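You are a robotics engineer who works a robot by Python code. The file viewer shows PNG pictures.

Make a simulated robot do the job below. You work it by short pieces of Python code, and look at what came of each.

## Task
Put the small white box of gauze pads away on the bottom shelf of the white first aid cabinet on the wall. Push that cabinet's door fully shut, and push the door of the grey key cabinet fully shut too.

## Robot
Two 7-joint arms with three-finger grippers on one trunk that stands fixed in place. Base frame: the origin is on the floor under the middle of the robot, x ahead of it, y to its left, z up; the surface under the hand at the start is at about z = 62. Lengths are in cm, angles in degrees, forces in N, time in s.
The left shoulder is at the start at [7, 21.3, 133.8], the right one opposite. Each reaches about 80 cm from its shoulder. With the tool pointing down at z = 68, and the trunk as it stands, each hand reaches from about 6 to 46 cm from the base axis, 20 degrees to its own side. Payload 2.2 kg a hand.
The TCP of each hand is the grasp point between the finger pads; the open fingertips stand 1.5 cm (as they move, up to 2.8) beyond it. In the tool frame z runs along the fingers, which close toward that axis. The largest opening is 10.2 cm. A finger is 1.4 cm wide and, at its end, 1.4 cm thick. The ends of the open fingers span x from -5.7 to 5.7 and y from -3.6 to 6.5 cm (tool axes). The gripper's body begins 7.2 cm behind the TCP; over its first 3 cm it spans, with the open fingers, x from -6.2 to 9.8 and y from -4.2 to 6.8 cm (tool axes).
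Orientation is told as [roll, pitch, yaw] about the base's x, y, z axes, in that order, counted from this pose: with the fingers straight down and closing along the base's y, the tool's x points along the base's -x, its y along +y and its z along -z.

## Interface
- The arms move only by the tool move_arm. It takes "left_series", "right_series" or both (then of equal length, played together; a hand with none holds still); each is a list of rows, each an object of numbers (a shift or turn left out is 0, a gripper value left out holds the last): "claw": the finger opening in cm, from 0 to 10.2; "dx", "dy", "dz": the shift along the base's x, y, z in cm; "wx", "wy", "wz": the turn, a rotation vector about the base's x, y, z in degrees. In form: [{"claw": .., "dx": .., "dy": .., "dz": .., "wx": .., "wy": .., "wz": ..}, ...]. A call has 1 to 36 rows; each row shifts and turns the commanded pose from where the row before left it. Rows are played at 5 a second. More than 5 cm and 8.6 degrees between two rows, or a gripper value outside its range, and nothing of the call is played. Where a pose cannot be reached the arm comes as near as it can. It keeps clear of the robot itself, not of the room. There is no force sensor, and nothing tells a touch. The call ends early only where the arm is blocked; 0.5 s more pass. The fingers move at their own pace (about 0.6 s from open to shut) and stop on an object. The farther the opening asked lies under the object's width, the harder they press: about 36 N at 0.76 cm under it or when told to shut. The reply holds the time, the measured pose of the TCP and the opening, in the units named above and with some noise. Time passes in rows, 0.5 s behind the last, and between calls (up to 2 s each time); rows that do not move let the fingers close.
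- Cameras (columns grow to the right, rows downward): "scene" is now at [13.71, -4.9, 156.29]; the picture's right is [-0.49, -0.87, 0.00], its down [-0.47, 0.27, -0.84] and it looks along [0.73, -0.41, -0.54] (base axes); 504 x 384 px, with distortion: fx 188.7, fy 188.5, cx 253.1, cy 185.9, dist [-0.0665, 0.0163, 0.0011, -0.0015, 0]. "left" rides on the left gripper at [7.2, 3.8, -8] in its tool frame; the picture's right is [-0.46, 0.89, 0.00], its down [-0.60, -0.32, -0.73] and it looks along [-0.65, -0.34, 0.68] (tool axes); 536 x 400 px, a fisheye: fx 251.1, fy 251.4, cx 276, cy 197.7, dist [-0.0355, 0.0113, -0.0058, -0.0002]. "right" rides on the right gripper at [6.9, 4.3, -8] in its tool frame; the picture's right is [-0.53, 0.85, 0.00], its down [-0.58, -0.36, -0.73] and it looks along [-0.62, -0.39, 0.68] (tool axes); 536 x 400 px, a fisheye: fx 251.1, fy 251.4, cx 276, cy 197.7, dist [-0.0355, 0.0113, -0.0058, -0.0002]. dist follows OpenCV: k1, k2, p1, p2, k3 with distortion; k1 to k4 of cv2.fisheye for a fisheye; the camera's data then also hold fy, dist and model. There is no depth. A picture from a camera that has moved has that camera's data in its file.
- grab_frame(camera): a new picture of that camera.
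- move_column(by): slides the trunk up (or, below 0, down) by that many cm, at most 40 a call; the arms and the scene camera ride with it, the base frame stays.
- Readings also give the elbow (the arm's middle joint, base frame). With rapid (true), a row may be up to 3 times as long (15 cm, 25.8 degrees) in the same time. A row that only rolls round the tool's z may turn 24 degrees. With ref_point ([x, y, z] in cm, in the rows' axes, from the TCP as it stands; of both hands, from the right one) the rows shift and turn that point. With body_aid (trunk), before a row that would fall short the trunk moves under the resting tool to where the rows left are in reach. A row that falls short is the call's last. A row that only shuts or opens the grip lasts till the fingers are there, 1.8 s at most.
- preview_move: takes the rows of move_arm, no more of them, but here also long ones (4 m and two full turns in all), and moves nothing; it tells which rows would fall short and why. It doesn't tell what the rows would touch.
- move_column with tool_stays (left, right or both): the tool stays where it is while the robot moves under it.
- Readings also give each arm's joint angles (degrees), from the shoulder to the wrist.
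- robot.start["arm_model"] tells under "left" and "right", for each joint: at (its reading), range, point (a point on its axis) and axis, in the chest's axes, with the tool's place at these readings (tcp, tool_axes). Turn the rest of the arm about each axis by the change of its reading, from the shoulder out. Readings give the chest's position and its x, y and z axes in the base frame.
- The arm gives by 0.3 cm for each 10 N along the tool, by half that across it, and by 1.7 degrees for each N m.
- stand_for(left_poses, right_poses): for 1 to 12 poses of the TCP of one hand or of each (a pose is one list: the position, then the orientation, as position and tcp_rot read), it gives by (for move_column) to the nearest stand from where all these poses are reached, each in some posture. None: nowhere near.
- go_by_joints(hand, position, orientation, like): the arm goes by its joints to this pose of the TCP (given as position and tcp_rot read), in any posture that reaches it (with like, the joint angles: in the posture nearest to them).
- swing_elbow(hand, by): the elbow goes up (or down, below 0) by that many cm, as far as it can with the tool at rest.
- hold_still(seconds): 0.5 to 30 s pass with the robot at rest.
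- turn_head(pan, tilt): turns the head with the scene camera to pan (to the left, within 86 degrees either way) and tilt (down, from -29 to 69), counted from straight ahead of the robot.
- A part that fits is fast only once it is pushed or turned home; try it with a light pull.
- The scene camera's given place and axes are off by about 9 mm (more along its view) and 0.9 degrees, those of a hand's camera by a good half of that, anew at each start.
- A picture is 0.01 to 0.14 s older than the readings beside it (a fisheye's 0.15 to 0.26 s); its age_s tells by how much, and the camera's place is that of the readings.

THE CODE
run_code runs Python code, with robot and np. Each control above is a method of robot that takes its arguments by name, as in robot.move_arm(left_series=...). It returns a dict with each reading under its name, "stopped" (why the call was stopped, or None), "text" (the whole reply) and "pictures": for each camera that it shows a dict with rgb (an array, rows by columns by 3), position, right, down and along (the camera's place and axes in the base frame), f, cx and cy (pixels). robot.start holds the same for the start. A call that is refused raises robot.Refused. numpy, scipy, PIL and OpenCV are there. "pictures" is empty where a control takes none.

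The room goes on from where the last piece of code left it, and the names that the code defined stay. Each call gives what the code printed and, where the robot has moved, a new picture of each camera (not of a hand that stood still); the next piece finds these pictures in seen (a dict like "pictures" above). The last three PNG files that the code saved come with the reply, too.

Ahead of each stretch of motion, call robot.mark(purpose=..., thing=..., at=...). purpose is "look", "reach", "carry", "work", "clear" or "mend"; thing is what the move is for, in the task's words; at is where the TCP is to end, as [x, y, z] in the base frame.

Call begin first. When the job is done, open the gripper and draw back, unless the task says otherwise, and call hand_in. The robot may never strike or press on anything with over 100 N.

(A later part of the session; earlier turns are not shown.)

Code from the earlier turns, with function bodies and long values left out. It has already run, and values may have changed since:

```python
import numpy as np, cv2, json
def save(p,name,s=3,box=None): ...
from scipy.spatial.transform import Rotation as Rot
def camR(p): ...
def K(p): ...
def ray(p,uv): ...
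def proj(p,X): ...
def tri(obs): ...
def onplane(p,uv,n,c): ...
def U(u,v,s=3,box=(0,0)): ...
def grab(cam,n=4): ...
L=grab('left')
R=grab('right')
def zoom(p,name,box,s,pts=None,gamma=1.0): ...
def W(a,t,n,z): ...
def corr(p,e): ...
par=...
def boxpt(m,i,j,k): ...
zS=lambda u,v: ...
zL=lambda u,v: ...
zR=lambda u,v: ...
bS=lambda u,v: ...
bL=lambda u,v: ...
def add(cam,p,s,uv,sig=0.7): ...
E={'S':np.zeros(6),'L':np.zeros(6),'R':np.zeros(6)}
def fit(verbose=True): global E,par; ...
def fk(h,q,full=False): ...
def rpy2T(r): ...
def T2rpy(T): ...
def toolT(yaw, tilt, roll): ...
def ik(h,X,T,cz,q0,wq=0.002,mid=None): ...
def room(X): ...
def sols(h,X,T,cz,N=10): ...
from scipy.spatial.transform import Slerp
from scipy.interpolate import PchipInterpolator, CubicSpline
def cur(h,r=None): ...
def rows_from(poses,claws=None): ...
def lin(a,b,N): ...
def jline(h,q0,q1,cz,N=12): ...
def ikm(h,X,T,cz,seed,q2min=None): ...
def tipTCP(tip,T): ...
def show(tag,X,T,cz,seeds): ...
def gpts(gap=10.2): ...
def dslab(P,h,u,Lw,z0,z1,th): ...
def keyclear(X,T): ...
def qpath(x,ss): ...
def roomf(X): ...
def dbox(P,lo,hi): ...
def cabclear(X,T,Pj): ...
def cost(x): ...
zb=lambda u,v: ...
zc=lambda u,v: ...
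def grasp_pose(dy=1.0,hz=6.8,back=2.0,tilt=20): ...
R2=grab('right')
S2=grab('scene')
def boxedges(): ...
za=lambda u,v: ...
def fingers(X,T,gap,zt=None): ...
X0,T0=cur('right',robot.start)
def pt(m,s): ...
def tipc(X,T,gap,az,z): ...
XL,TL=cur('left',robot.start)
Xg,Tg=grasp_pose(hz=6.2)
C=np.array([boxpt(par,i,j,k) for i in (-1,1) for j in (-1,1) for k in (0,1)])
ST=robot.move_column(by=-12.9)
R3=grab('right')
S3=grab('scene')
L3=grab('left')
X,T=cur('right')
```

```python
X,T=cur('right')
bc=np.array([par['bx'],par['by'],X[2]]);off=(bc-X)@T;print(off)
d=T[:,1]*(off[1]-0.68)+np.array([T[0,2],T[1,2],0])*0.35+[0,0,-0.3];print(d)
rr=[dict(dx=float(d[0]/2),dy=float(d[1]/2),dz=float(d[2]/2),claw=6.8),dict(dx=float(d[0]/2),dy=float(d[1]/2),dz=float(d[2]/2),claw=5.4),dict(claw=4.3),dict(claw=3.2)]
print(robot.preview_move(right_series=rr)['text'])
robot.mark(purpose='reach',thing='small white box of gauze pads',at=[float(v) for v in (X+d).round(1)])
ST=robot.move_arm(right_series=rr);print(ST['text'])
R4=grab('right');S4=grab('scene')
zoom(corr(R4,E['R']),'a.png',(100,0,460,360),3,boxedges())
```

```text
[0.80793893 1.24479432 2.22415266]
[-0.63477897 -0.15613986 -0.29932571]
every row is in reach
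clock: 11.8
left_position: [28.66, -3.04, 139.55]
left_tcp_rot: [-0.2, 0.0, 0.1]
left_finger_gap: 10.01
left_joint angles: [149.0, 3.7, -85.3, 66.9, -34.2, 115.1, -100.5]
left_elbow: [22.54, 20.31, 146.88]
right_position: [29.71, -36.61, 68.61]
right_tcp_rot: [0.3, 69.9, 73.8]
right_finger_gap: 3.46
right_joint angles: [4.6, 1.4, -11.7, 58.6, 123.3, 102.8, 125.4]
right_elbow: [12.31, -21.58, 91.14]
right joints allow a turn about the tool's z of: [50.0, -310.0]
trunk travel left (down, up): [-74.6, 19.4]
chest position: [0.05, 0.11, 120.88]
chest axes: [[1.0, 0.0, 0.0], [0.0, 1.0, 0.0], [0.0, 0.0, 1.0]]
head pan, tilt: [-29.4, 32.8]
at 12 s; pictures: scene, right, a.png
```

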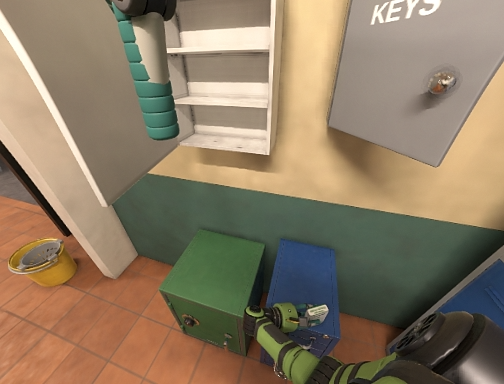

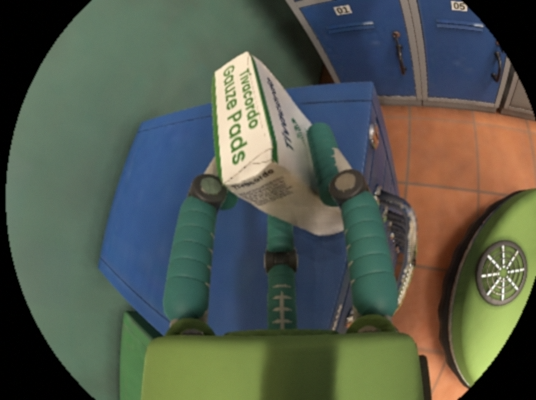

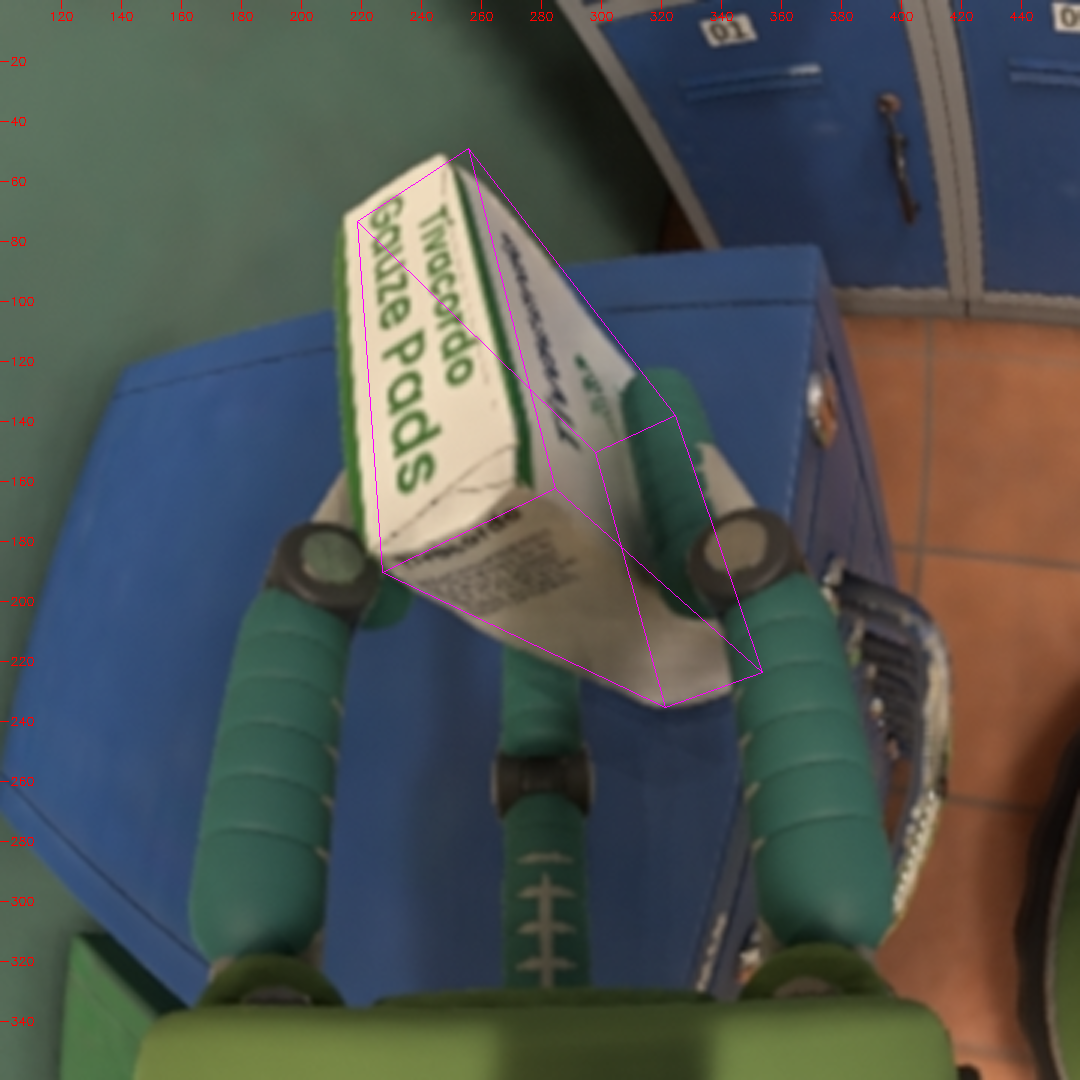

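```python
Xgr,Tgr=cur('right')
def cabedges():
    m=par;a=m['a'];E_=[]
    def seg(p,q): E_.append([W(a,*(np.array(p)+(np.array(q)-np.array(p))*s)) for s in np.linspace(0,1,10)])
    tR,tL,w=m['tR'],m['tL'],m['w']
    for z in (m['z0'],m['zs0'],m['zt']): seg((tR,m['nf'],z),(tL,m['nf'],z))
    for t in (tR,tR+w,tL,tL-w): seg((t,m['nf'],m['z0']),(t,m['nf'],m['zt']))
    for z in (m['zs1'],m['zs1']-m['st'],m['zs2']): seg((tR+w,m['ns'],z),(tL-w,m['ns'],z))
    seg((tR+w,m['nb'],m['zs0']),(tL-w,m['nb'],m['zs0']));seg((tL-w,m['nb'],m['zs0']),(tL-w,m['nb'],m['zt']));seg((tL-w,m['nb'],m['zs0']),(tL-w,m['nf'],m['zs0']))
    return E_
zoom(S3,'a.png',(80,30,300,220),6);zoom(corr(S3,E['S']),'b.png',(80,30,300,220),6,cabedges());zoom(corr(L3,E['L']),'c.png',(190,220,400,370),6,cabedges())
```

```text
at 12 s; pictures: a.png, b.png, c.png
```

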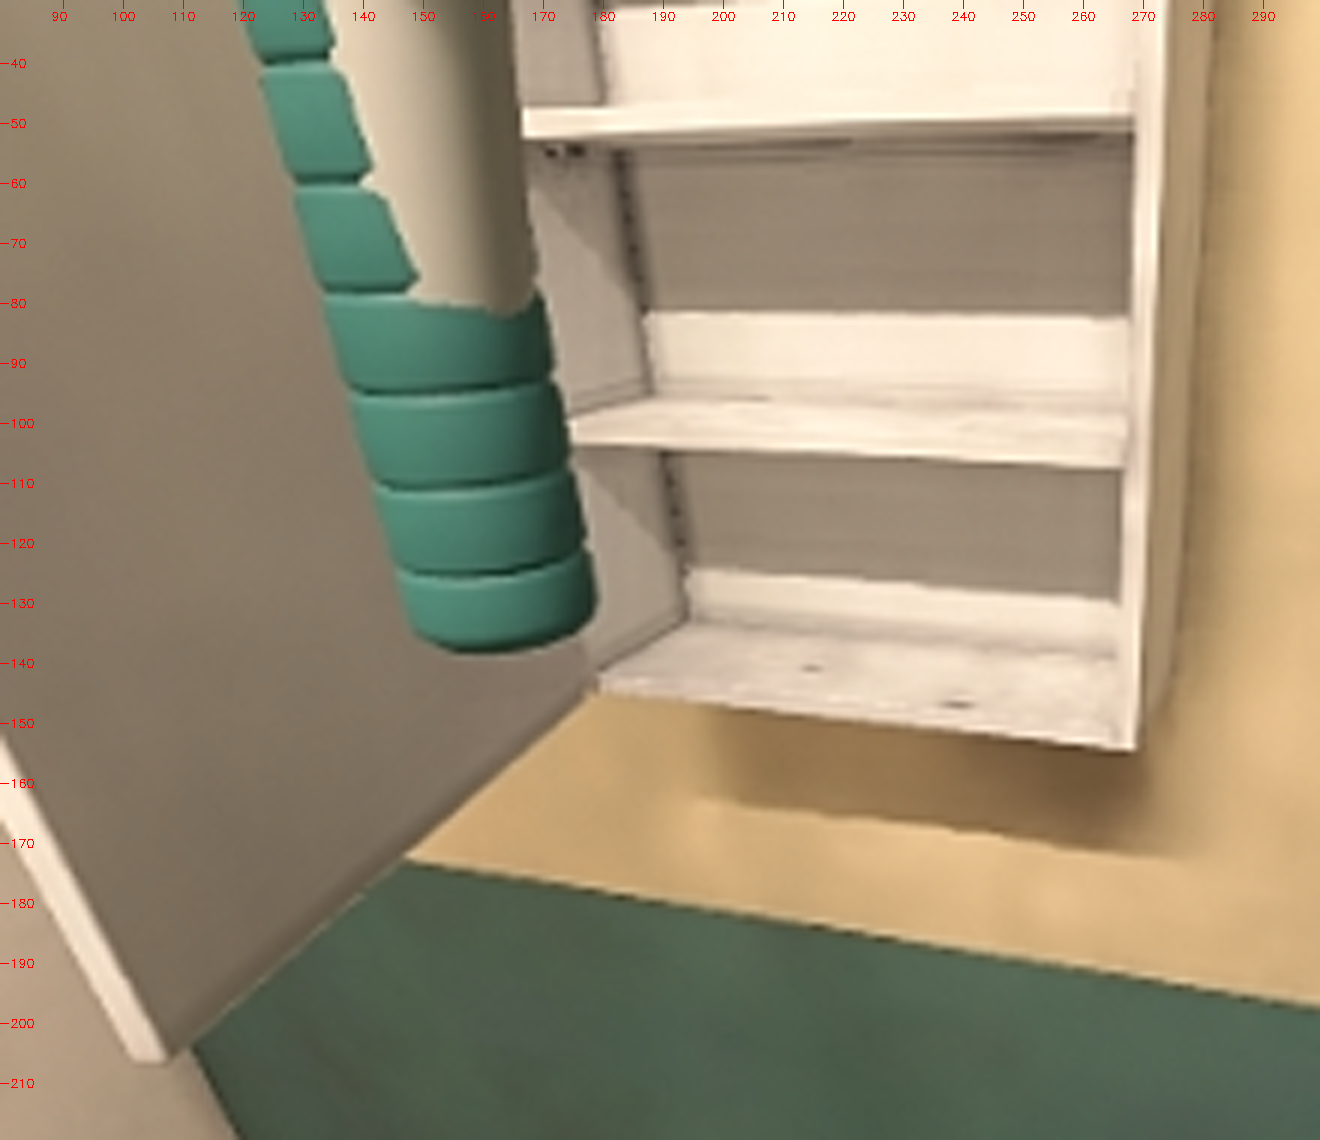

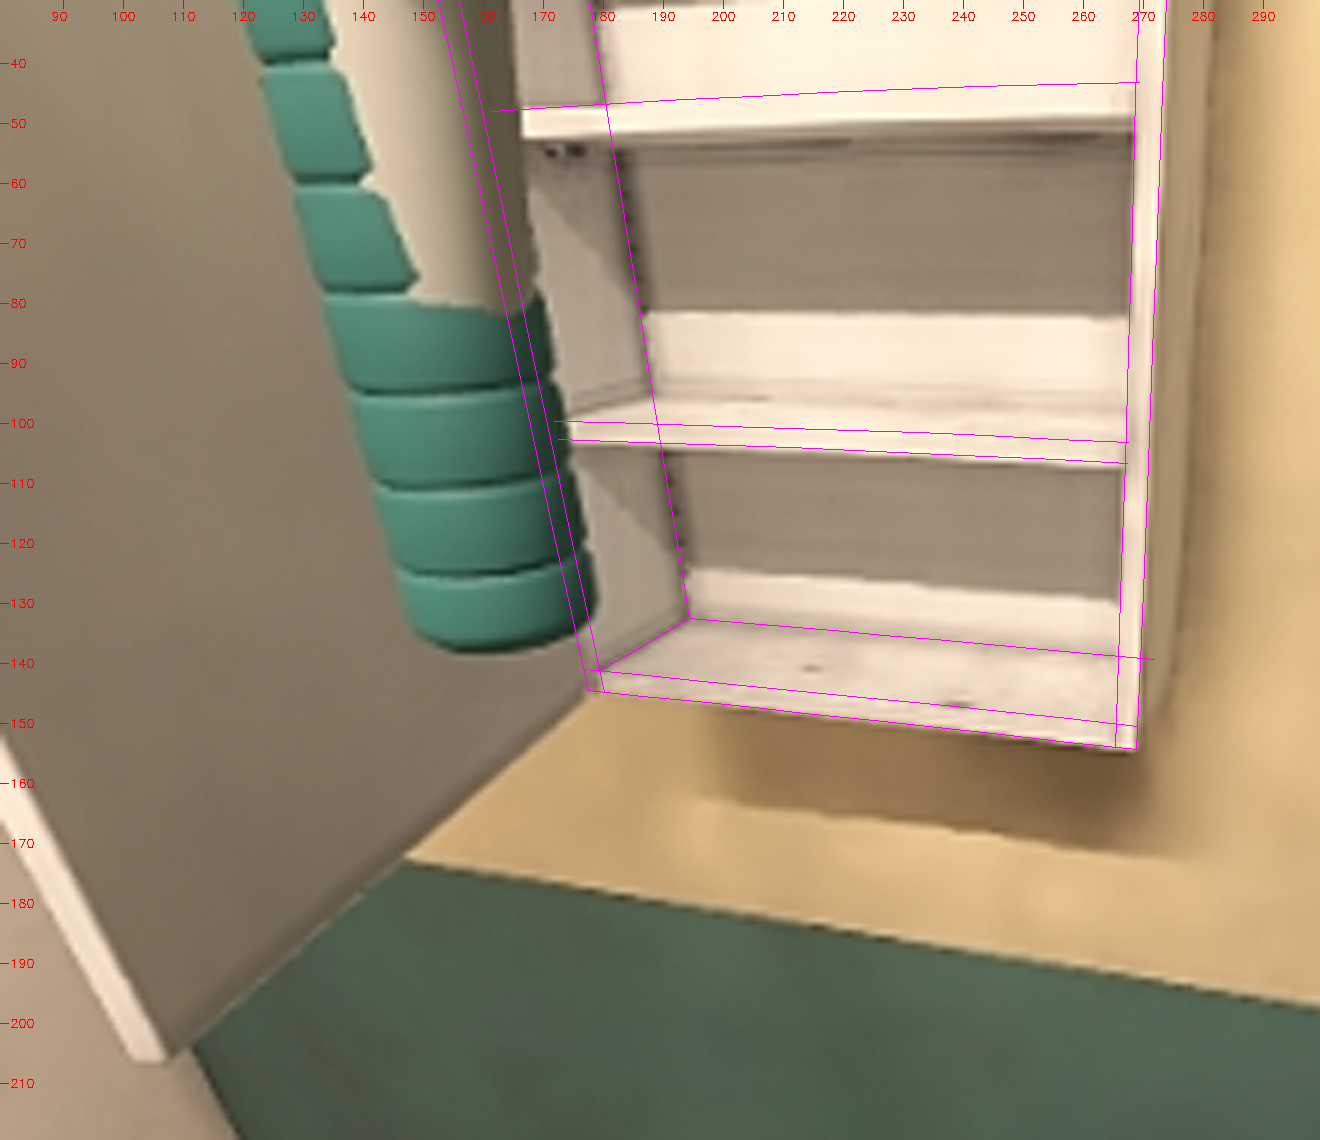

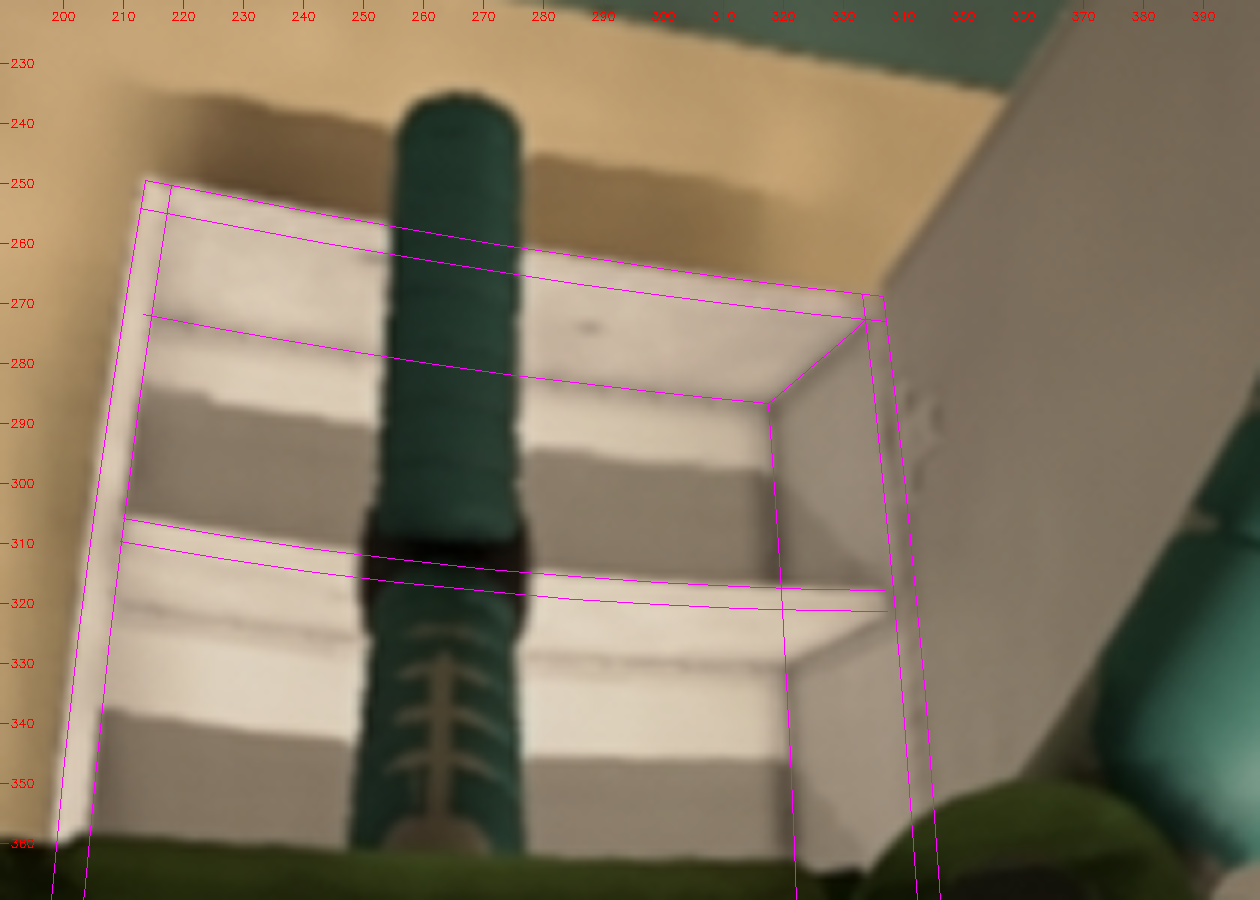

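```python
za=lambda u,v:U(u,v,6,(80,30));zc=lambda u,v:U(u,v,6,(190,220))
par.update(dth=1.6)
for s,uv in [(('tR','nf','z0'),za(1137,751)),(('tL-w','nb','zs0'),za(690,619)),(('tL-w','nf','zs0'),za(597,672)),(('tL-w','nb','zs1'),za(652,396)),(('tR+w','ns','zs1-st'),za(1123,468)),(('tR+w','ns','zs2-st'),za(1135,112)),(('dft','dfn','dz0'),za(170,1062)),(('dft+.98*dth','dfn-.2*dth','dz0'),za(133,1062))]: add('S',S3,s,uv)
for s,uv in [(('tR','nf','z0'),zc(143,178)),(('tL','nf','z0'),zc(884,293)),(('tL-w','nb','zs0'),zc(770,402)),(('tL-w','nb','zs1'),zc(786,668)),(('tR+w','ns','zs1-st'),zc(126,518))]: add('L',L3,s,uv)
add('L',L,('dft+.98*dth','dfn-.2*dth','dz1'),zL(1392,828))
add('L',L3,('kft','kfn','kz0'),U(154,606))
add('S',S3,('kft','kfn','kz0'),(437.3,167.0));add('S',S3,('kt','kn','kz0'),(328.7,126.0))
zr=lambda u,v:U(u,v,3,(100,0))
for s,uv in [(('B',1,-1,1),zr(500,138)),(('B',1,1,1),zr(386,204)),(('B',-1,-1,1),zr(604,455)),(('B',-1,1,1),zr(430,536)),(('B',-1,-1,0),zr(785,657)),(('B',-1,1,0),zr(688,690)),(('bt0','bn0','bz'),zr(832,241)),(('bt0','bn1','bz'),zr(132,360))]: add('R',R3,s,uv,1.2)
fit();A=par['a']
hb=Xgr[2]-par['bz'];print('TCP over box bottom',hb, 'box in tool',(np.array([par['bx'],par['by'],Xgr[2]])-Xgr)@toolT(par['ba'],0,0))
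def spline(keys,N,ease=True):
    # keys: (room t,n,z, yaw, tilt, roll); evenly paced by row cost, eased at the ends
    Kk=np.array(keys,float);d=np.r_[0,np.cumsum(np.maximum(np.linalg.norm(np.diff(Kk[:,:3],axis=0),axis=1),0.58*np.linalg.norm(np.diff(Kk[:,3:],axis=0),axis=1)))]
    f=PchipInterpolator(d,Kk);v=np.ones(N)
    if ease and N>4: v[0]=v[-1]=0.45;v[1]=v[-2]=0.8
    s=np.r_[0,np.cumsum(v)]/v.sum()*d[-1]
    return [(W(A,*k[:3]),toolT(*k[3:])) for k in f(s)]
def key_of(X,T):
    z=T[:,2];yaw=np.degrees(np.arctan2(z[1],z[0]));tilt=-np.degrees(np.arcsin(z[2]));M=toolT(yaw,tilt,0).T@T
    return [*roomf(np.array(X)),yaw,tilt,np.degrees(np.arctan2(M[1,0],M[0,0]))]
print(np.round(key_of(Xgr,Tgr),1))
for up in (0,13,18):
    k0=key_of(Xgr+[0,0,up],Tgr)
    ch=[k0,[8,53,103,-75,20,0],[20,59,119,-52,20,0],[28,63,124,-45,20,0],[28,74.6,124,-45,20,0],[28,64,123,-45,20,0],[34,45,121,-25,10,0],[42,31,120,0,0,0],[47,34,120,-5,0,0],[48,36,120,-8,0,0],[40,40,120,-10,0,0],[28,50,120,-20,0,0],[22,60,120,-30,0,0],[21,67,120,-35,0,0]]
    ps=[(W(A,*k[:3])-[0,0,up],toolT(*k[3:])) for k in ch]
    print(up,robot.preview_move(right_series=rows_from(ps))['text'])
```

```text
a=-44.9±0.2, nf=71.4±0.3, nb=82.2±0.3, nw=83.0±0.5, tR=16.9±0.2, tL=52.4±0.3, w=1.2±0.1, z0=115.2±0.2, zs0=116.6±0.2, zs1=131.2±0.2, zs2=145.9±0.2, zt=160.7±0.2, ns=72.1±0.3, st=1.0±0.1, bt0=-16.7±0.2, bt1=10.7±0.2, bn0=44.6±0.2, bn1=83.9±0.2, bz=62.3±0.2, gt0=19.1±0.3, gt1=60.3±0.4, gn0=44.8±0.2, gn1=83.7±0.3, gz=54.9±0.4, kt=-0.4±0.2, kn=75.4±0.2, kz0=125.4±0.2, kz1=160.4±0.2, kft=-19.2±0.2, kfn=52.9±0.2, dft=44.7±0.3, dfn=34.9±0.2, dz0=115.7±0.3, dz1=160.8±0.2, bx=28.3±0.1, by=-38.3±0.1, ba=-106.7±0.3, bl=7.0±0.1, bw=2.3±0.0, bh=9.8±0.2, zg=100.0±1.0, pt=133.6±0.7, pn=59.8±0.5, kK=0.2±0.0, kKz0=149.0±0.1, kKz1=152.4±0.1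, dth=1.5±0.1
{'S': array([ 0.52,  1.44,  2.09, -0.79, -0.47, -0.06]), 'L': array([ 0.34,  0.08,  0.49, -0.18, -0.11, -0.58]), 'R': array([-0.12,  0.28, -0.58, -0.13,  0.34,  0.08])}
R ('tR', 'nw', 'z0') [-0.2  2.6]
R ('tL-w', 'nb', 'zs1') [-1.  -1.2]
S ('tL-w', 'nb', 'zt-w') [-2.  -0.3]
L ('bt1', 'bn0', 'bz') [0.2 1.7]
L ('kt', 'kn', 'kz0') [ 0.3 -1.3]
S ('pt', 'nw', 0) [-1.5  1.1]
R ('bt0', 'bn0', 'bz') [1.4 0.9]
S ('kt', 'kn', 'kz1') [1.9 0.1]
R ('B', -1, 1, 1) [0.1 2.1]
R ('B', 1, -1, 0) [1.3 3.9]
R ('bt0', 'bn0', 'bz') [-1.7 -1.4]
rms 0.8620110430350695
TCP over box bottom 6.2865141425046005 box in tool [0.         0.84571338 2.05933973]
[  -4.9   46.9   68.6 -106.5   20.1   -0.1]
0 every row is in reach
13 every row is in reach
18 every row is in reach
at 12 s; pictures: scene
```

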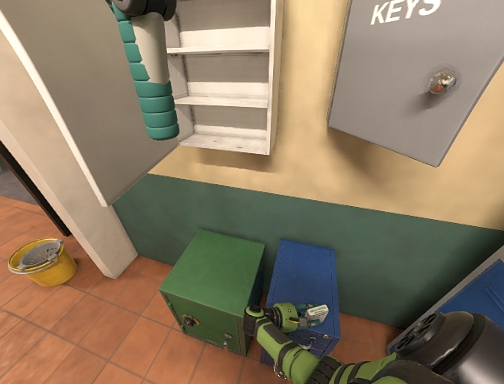

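```python
def tipkey(t,n,z,yaw,tilt,roll=0,ext=2.7):
    T=toolT(yaw,tilt,roll);return key_of(W(A,t,n,z)-ext*T[:,2],T)
def kd(r,th,out=0):
    th=np.radians(th);return (par['kt']-r*np.cos(th)+out*np.sin(th),par['kn']-r*np.sin(th)-out*np.cos(th))
for up in (0,13,18):
  for r,yaw,tilt in [(18,-70,-30),(20,-75,-30),(18,-75,-15),(16,-75,0)]:
    k0=key_of(Xgr+[0,0,up],Tgr)
    ch=[k0,[8,53,103,-75,20,0],[20,59,119,-52,20,0],[28,63,124,-45,20,0],[34,45,121,-25,10,0],[42,31,120,0,0,0],[48,36,120,-8,0,0],[28,50,120,-20,0,0],[21,67,120,-35,0,0],[17,62,122,-45,-10,0],
        tipkey(*kd(r,50,3),131,yaw,tilt),tipkey(*kd(r,50,0),131,yaw,tilt),tipkey(*kd(r,25,0),131,yaw+10,tilt*.8),tipkey(*kd(r,0,0),131,-55,tilt*.6)]
    ps=[(W(A,*k[:3])-[0,0,up],toolT(*k[3:])) for k in ch]
    print(up,r,yaw,tilt,robot.preview_move(right_series=rows_from(ps))['text'][:170], ikm('right',ps[10][0],ps[10][1],120.9,[10,20,0,120,130,40,50])[0].round(0))
```

```text
0 18 -70 -30 right hand would fall short: row 10 (row 10: joint 4 at its end (1 is at the shoulder); short by 2.3 cm and 2.0 degrees; another posture of the arm reaches the last pose; [ 11.  25.  13. 145. 119.  68.  28.]
0 20 -75 -30 right hand would fall short: row 10, 11 (row 10: joint 4 at its end (1 is at the shoulder); short by 3.6 cm and 4.0 degrees; another posture of the arm reaches the last p [ 12.  23.  12. 146. 114.  69.  26.]
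0 18 -75 -15 right hand would fall short: row 13 (row 13: joint 5 at its end (1 is at the shoulder); short by 4.9 cm and 6.0 degrees; another posture of the arm reaches the last pose; [ 31.  13.   9. 144. 118.  79.   6.]
0 16 -75 0 every row is in reach [ 48.   4.   9. 137. 114.  88.  -7.]
13 18 -70 -30 every row is in reach [-13.  22.   9. 136.  96.  68.  64.]
13 20 -75 -30 every row is in reach [-13.  20.   8. 137.  92.  71.  62.]
13 18 -75 -15 every row is in reach [  0.  15.   7. 141. 107.  77.  40.]
13 16 -75 0 right hand would fall short: row 13 (row 13: joint 5 at its end (1 is at the shoulder); short by 2.7 cm and 4.0 degrees; another posture of the arm reaches the last pose; [ 17.   7.   8. 141. 115.  85.  21.]
18 18 -70 -30 every row is in reach [-17.  21.   6. 129.  88.  70.  76.]
18 20 -75 -30 every row is in reach [-17.  18.   6. 130.  85.  73.  73.]
18 18 -75 -15 every row is in reach [ -8.  15.   5. 136. 101.  76.  54.]
18 16 -75 0 every row is in reach [  6.   9.   7. 139. 113.  83.  34.]
at 12 s; pictures: scene
```

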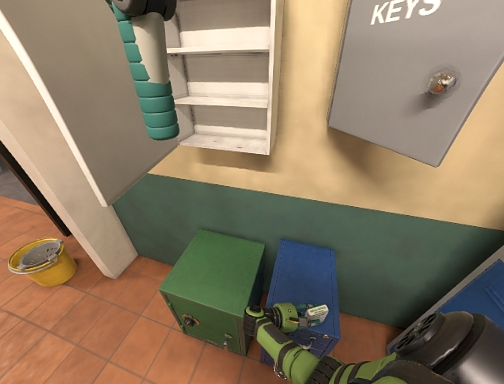

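```python
Xpre=W(A,29,63,124.4)
robot.mark(purpose='carry',thing='small white box of gauze pads',at=[float(v) for v in Xpre.round(1)])
ST=robot.move_column(by=17);print(ST['right_position'],ST['right_finger_gap'],ST['stopped'])
p=robot.grab_frame(camera='right')['pictures']['right']
X,T=cur('right')
if ST['stopped'] is None and ST['right_finger_gap']>3.25:
    ps=spline([key_of(X,T),[7,51,103,-77,20,0],[21,57.5,119.5,-52,20,0],[29,63,124.4,A,20,0]],19)
    rows=rows_from(ps);print(max(np.linalg.norm([r['dx'],r['dy'],r['dz']]) for r in rows),max(np.linalg.norm([r['wx'],r['wy'],r['wz']]) for r in rows))
    pv=robot.preview_move(right_series=rows)['text'];print(pv)
    if pv.startswith('every'):
        ST=robot.move_arm(right_series=rows);print(ST['text'])
save(p,'a.png',2)
```

```text
[29.55, -36.59, 85.46] 3.46 None
3.234080354598506 4.48903323333655
every row is in reach
clock: 18.7
left_position: [28.64, -3.18, 156.53]
left_tcp_rot: [-0.2, 0.0, 0.1]
left_finger_gap: 10.01
left_joint angles: [149.2, 3.6, -85.5, 66.7, -34.0, 115.1, -100.8]
left_elbow: [22.08, 20.25, 164.07]
right_position: [65.18, -23.89, 124.45]
right_tcp_rot: [0.1, 69.9, 135.4]
right_finger_gap: 3.46
right_joint angles: [40.6, -4.7, -16.7, 88.1, 129.6, 85.0, 46.3]
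right_elbow: [28.49, -17.79, 116.75]
right joints allow a turn about the tool's z of: [70.0, -240.0]
trunk travel left (down, up): [-91.6, 2.4]
chest position: [0.09, -0.04, 137.75]
chest axes: [[1.0, 0.0, -0.0003], [0.0, 1.0, 0.0], [0.0003, 0.0, 1.0]]
head pan, tilt: [-29.4, 32.8]
at 19 s; pictures: scene, right, left, a.png
```

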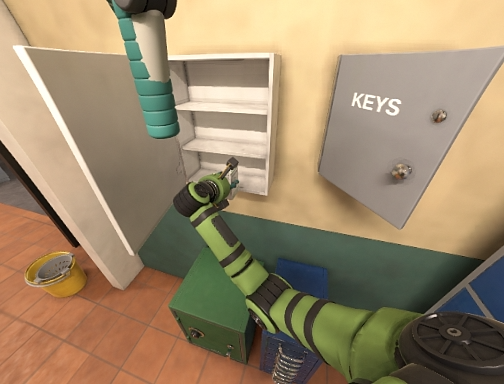

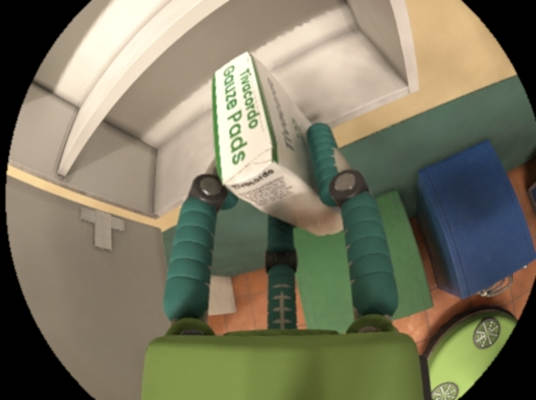

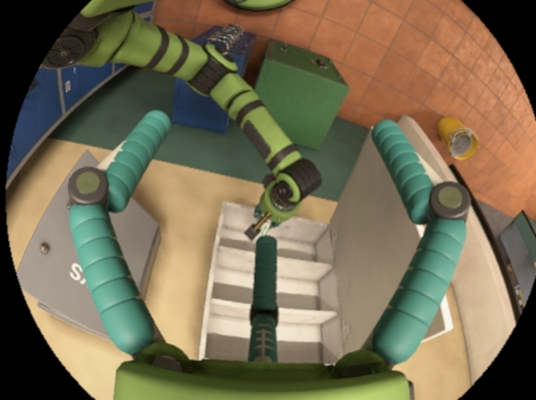

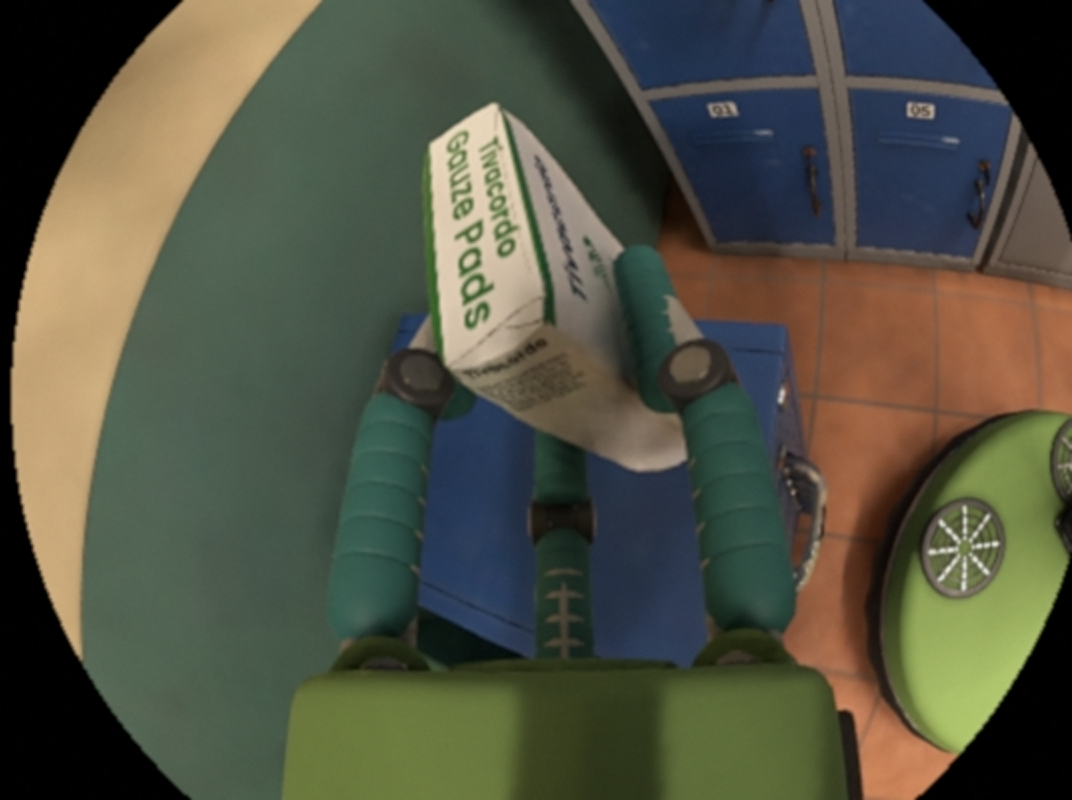

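```python
R5=grab('right');S5=grab('scene');L5=grab('left')
zoom(R5,'a.png',(0,0,440,290),3);zoom(corr(R5,E['R']),'b.png',(0,0,440,290),3,cabedges());zoom(L5,'c.png',(0,130,220,360),5)
```

```text
at 19 s; pictures: a.png, b.png, c.png
```

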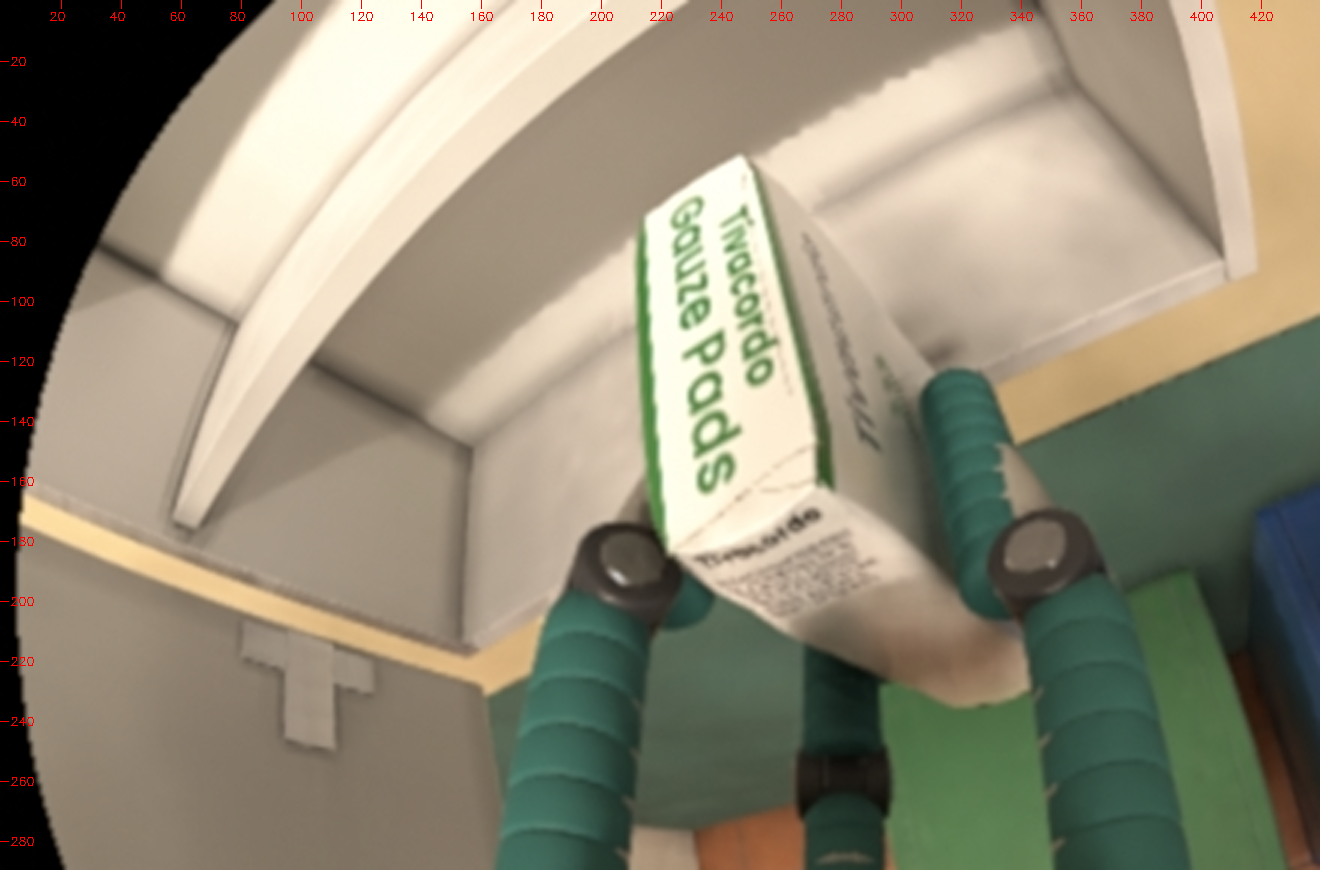

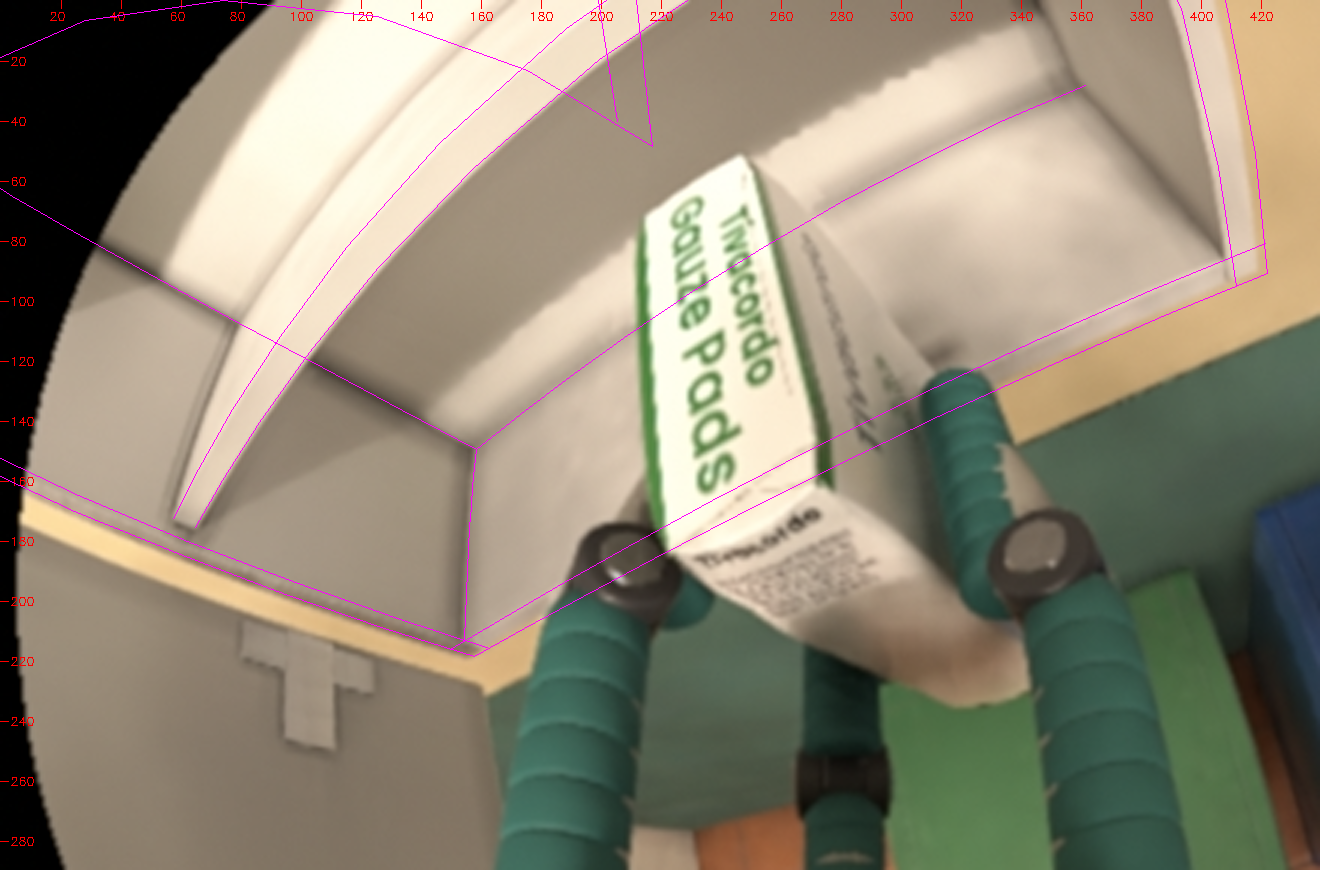

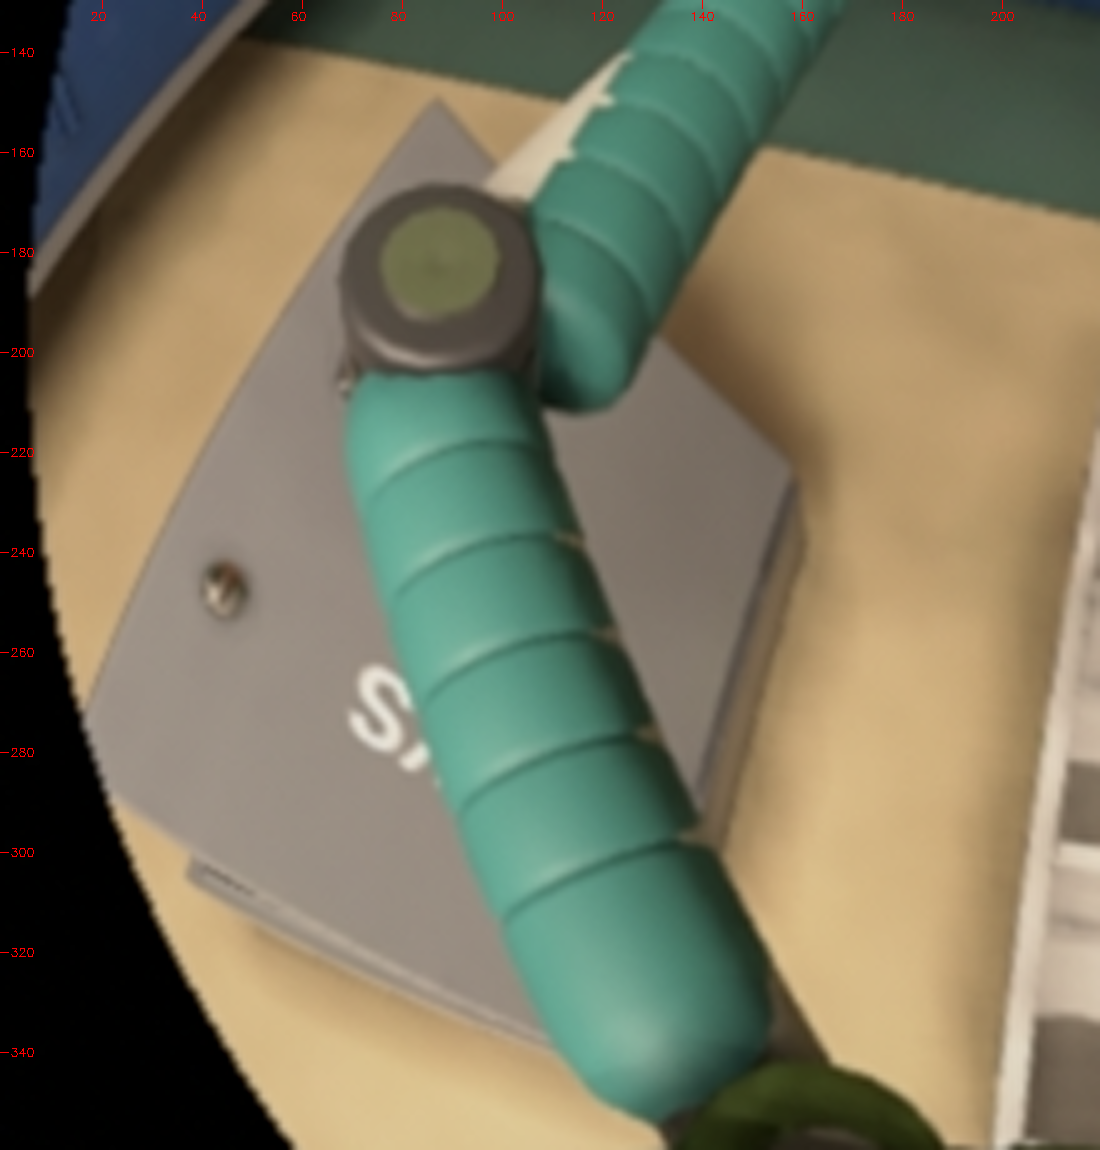

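```python
for s,uv in [(('tR','nf','z0'),U(1258,272)),(('tR+w','nf','zs0'),U(1225,262)),(('tR+w','nb','zs0'),U(1075,84)),(('tL-w','nb','zs0'),U(473,447)),(('tL-w','nf','zs0'),U(463,641)),(('tL','nf','z0'),U(472,657)),(('tL-w','ns','zs1'),U(174,520)),(('tL-w','ns','zs1-st'),U(196,528)),(('tL-w','nb','zs1'),U(238,324))]: add('R',R5,s,uv,0.9)
par.update(ht=53.5,hn=70.2)
add('R',R5,('ht','hn','dz0'),U(483,686),0.9);add('S',S3,('ht','hn','dz0'),U(588,694,6,(80,30)),2.0)
fit();A=par['a']
hb=Xgr[2]-par['bz'];zp=par['zs0']+hb-0.1;print(hb,zp)
X,T=cur('right');k0=key_of(X,T);print(np.round(k0,2))
npl=(par['nf']+par['nb'])/2-2.06+0.1
Tpl=Rot.from_rotvec(np.radians(1.5)*W(A,0,1,0)).as_matrix()@toolT(A,20.1,0)
kp=key_of(W(A,k0[0],npl,zp),Tpl)
pts_=[(k0[1]+1.2,k0[2]),(k0[1]+3.6,k0[2]),(k0[1]+6.3,k0[2]),(npl-3,k0[2]-.1),(npl-1.2,zp+1.2),(npl-.2,zp+.8),(npl,zp+.35),(npl,zp)]
sl=Slerp([0,1],Rot.from_matrix([T,Tpl]))
ps=[(X,T)]+[(W(A,k0[0],n_,z_),sl(min(1,(i+1)/4)).as_matrix()) for i,(n_,z_) in enumerate(pts_)]
rows=rows_from(ps);pv=robot.preview_move(right_series=rows)['text'];print(pv,npl)
if pv.startswith('every') and abs(zp-122.8)<0.6:
    robot.mark(purpose='carry',thing='small white box of gauze pads',at=[float(v) for v in ps[-1][0].round(1)])
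    ST=robot.move_arm(right_series=rows);print(ST['text']);print(np.round(key_of(*cur('right')),2))
    R6=grab('right');S6=grab('scene');zoom(R6,'a.png',(100,0,460,300),3);zoom(S6,'b.png',(170,120,290,230),8)
```

```text
a=-44.8±0.1, nf=71.6±0.2, nb=82.6±0.2, nw=83.3±0.4, tR=16.9±0.2, tL=52.5±0.3, w=1.2±0.1, z0=115.1±0.2, zs0=116.4±0.2, zs1=131.1±0.1, zs2=145.9±0.1, zt=160.7±0.2, ns=72.3±0.2, st=1.0±0.1, bt0=-16.8±0.2, bt1=10.7±0.2, bn0=44.5±0.1, bn1=83.9±0.2, bz=62.3±0.2, gt0=19.1±0.2, gt1=60.3±0.4, gn0=44.8±0.1, gn1=83.7±0.3, gz=54.9±0.4, kt=-0.5±0.2, kn=75.4±0.2, kz0=125.3±0.2, kz1=160.4±0.2, kft=-19.3±0.2, kfn=52.9±0.1, dft=44.8±0.3, dfn=35.0±0.2, dz0=115.6±0.3, dz1=160.9±0.2, bx=28.3±0.1, by=-38.3±0.1, ba=-106.6±0.3, bl=7.0±0.1, bw=2.3±0.0, bh=9.9±0.2, zg=100.0±1.0, pt=133.6±0.6, pn=59.9±0.4, kK=0.2±0.0, kKz0=149.1±0.1, kKz1=152.4±0.1, dth=1.5±0.1, ht=50.7±0.5, hn=69.5±0.3
{'S': array([ 0.5 ,  1.46,  2.03, -0.79, -0.54, -0.11]), 'L': array([ 0.34,  0.09,  0.42, -0.16, -0.01, -0.65]), 'R': array([-0.11,  0.3 , -0.6 , -0.14,  0.39,  0.08])}
R ('tR', 'nw', 'z0') [-0.1  2.9]
R ('tL-w', 'nb', 'zs1') [-1.3 -0.9]
S ('tL-w', 'nb', 'zt-w') [-1.9 -0.3]
L ('bt0', 'bn1', 'bz') [-1.3 -0.4]
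L ('bt1', 'bn0', 'bz') [0.2 1.7]
R ('gt1', 'gn0', 'gz') [ 0.1 -1.3]
L ('kt', 'kn', 'kz0') [ 0.2 -1.4]
S ('pt', 'nw', 0) [-1.4  0.9]
R ('bt0', 'bn0', 'bz') [1.1 0.9]
S ('kt', 'kn', 'kz1') [1.9 0.1]
R ('B', -1, 1, 1) [-0.   2.2]
R ('B', 1, -1, 0) [1.2 4. ]
R ('bt0', 'bn0', 'bz') [-2.1 -1.4]
rms 0.8580927222616028
6.301601998084422 122.62083224953417
[ 28.98  63.08 124.45 -44.71  20.1   -0.04]
every row is in reach 75.15305436572721
clock: 20.5
left_position: [28.39, -3.18, 156.61]
left_tcp_rot: [-0.2, 0.0, 0.1]
left_finger_gap: 10.01
left_joint angles: [149.2, 3.5, -85.5, 66.4, -34.0, 115.3, -100.9]
left_elbow: [22.52, 20.54, 163.98]
right_position: [73.77, -32.65, 122.85]
right_tcp_rot: [-4.6, 70.1, 130.8]
right_finger_gap: 3.46
right_joint angles: [53.2, 1.9, -10.0, 60.2, 135.5, 66.6, 54.7]
right_elbow: [32.99, -21.93, 121.98]
right joints allow a turn about the tool's z of: [130.0, -240.0]
trunk travel left (down, up): [-91.6, 2.4]
chest position: [0.06, -0.06, 137.68]
chest axes: [[1.0, 0.0, -0.0001], [0.0, 1.0, 0.0001], [0.0001, -0.0001, 1.0]]
head pan, tilt: [-29.4, 32.8]
[ 28.81  75.35 122.85 -44.31  19.83   1.66]
at 21 s; pictures: scene, right, a.png, b.png
```

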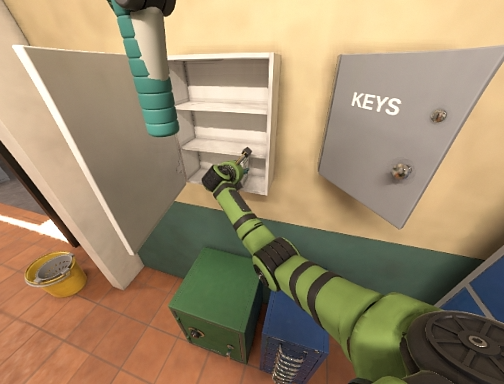

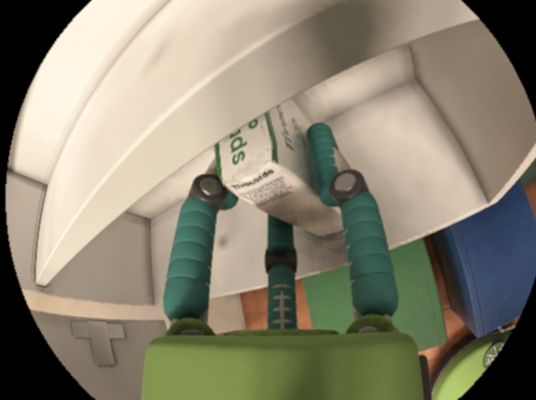

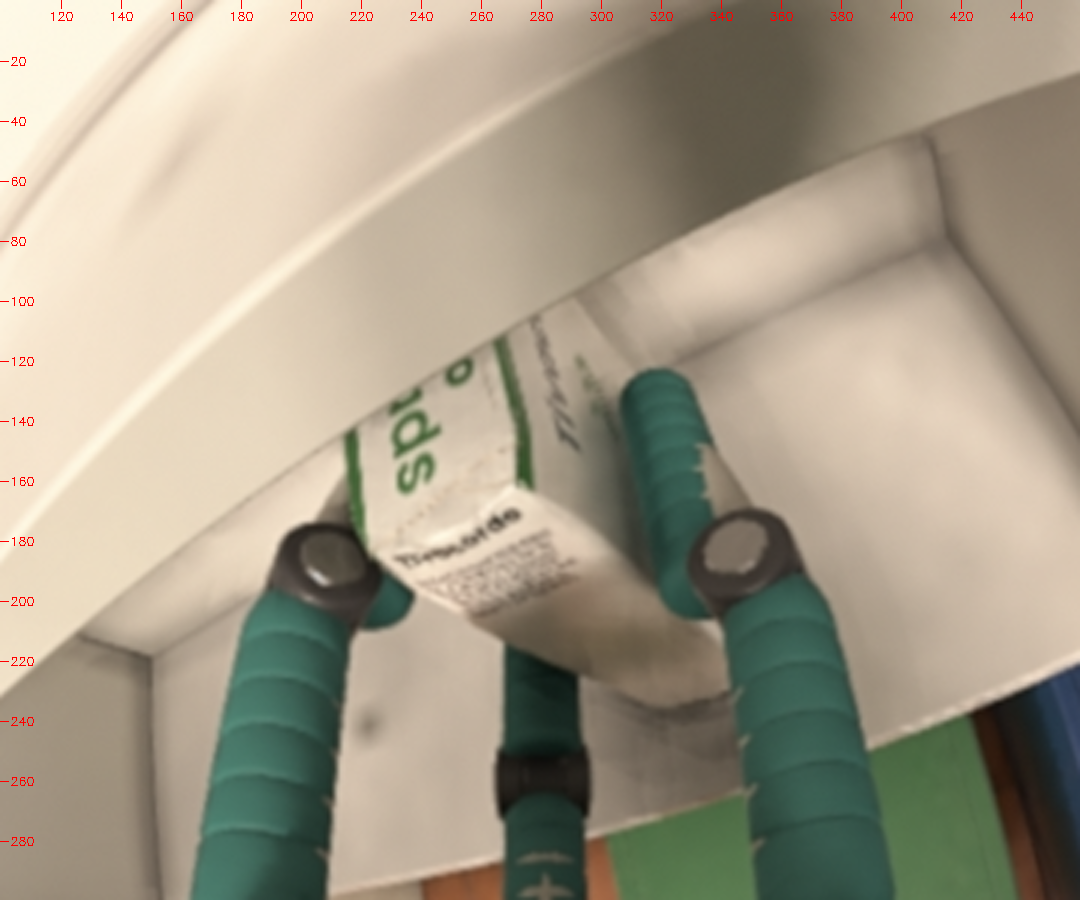

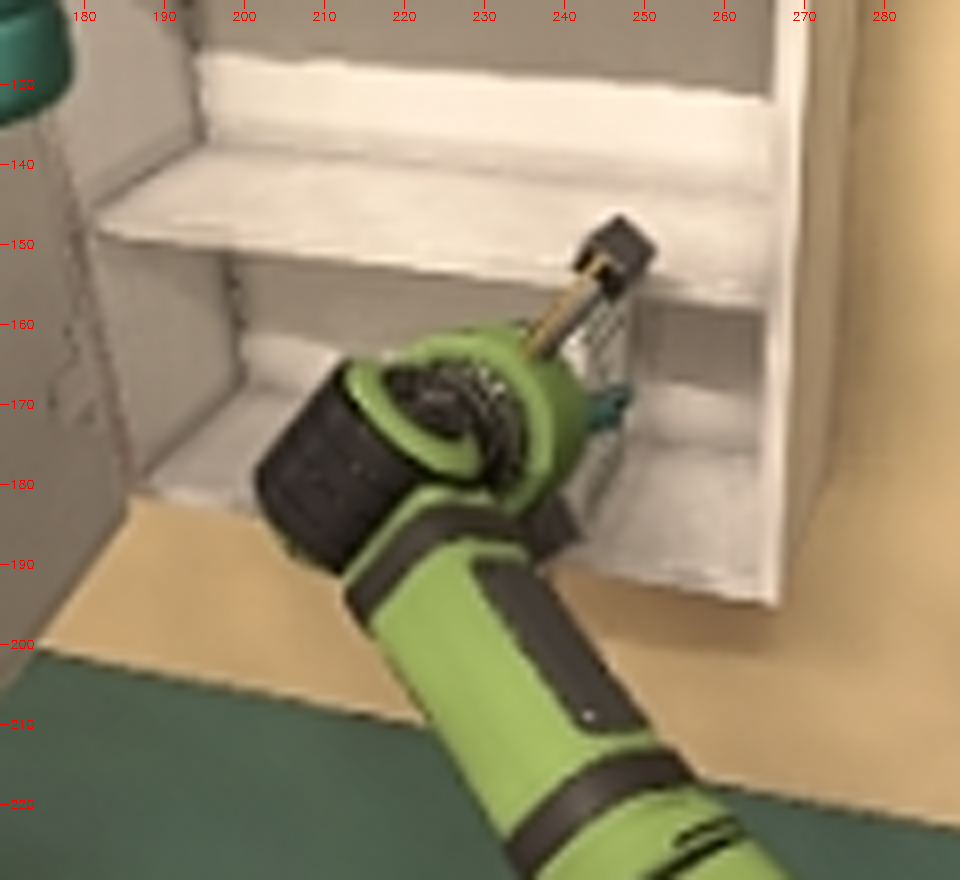

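```python
Xc,Tc=ps[-1]
k=key_of(Xc,Tc)
pp=[(Xc,Tc),(Xc,Tc),(Xc,Tc),(W(A,k[0]+.2,k[1]-.4,k[2]),Tc),(W(A,k[0]+.3,k[1]-2.2,k[2]),Tc),(W(A,k[0]+.3,k[1]-5,k[2]),Tc),(W(A,k[0]+.5,k[1]-8.2,k[2]),Tc),(W(A,k[0]+1,k[1]-11,k[2]),Tc)]
rows=rows_from(pp,[None,4.4,5.6,6.4,6.4,6.4,6.4,6.4])
robot.mark(purpose='clear',thing='small white box of gauze pads',at=[float(v) for v in pp[-1][0].round(1)])
ST=robot.move_arm(right_series=rows);print(ST['text']);print(np.round(key_of(*cur('right')),2))
R7=grab('right');S7=grab('scene');zoom(R7,'a.png',(0,0,460,300),3);zoom(S7,'b.png',(170,120,290,230),8)
```

```text
clock: 22.9
left_position: [28.39, -2.98, 156.66]
left_tcp_rot: [-0.2, 0.0, 0.1]
left_finger_gap: 10.01
left_joint angles: [149.2, 3.6, -85.5, 66.7, -34.0, 115.1, -100.8]
left_elbow: [22.27, 20.12, 163.71]
right_position: [66.71, -23.93, 122.66]
right_tcp_rot: [-4.4, 69.9, 131.1]
right_finger_gap: 6.19
right_joint angles: [40.9, -5.2, -15.6, 82.5, 129.0, 80.5, 51.1]
right_elbow: [28.92, -17.68, 116.86]
right joints allow a turn about the tool's z of: [80.0, -250.0]
trunk travel left (down, up): [-91.6, 2.4]
chest position: [0.05, 0.0, 137.76]
chest axes: [[1.0, 0.0, 0.0], [0.0, 1.0, -0.0003], [0.0, 0.0003, 1.0]]
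head pan, tilt: [-29.4, 32.8]
[ 30.03  64.2  122.66 -44.22  20.04   1.61]
at 23 s; pictures: scene, right, a.png, b.png
```

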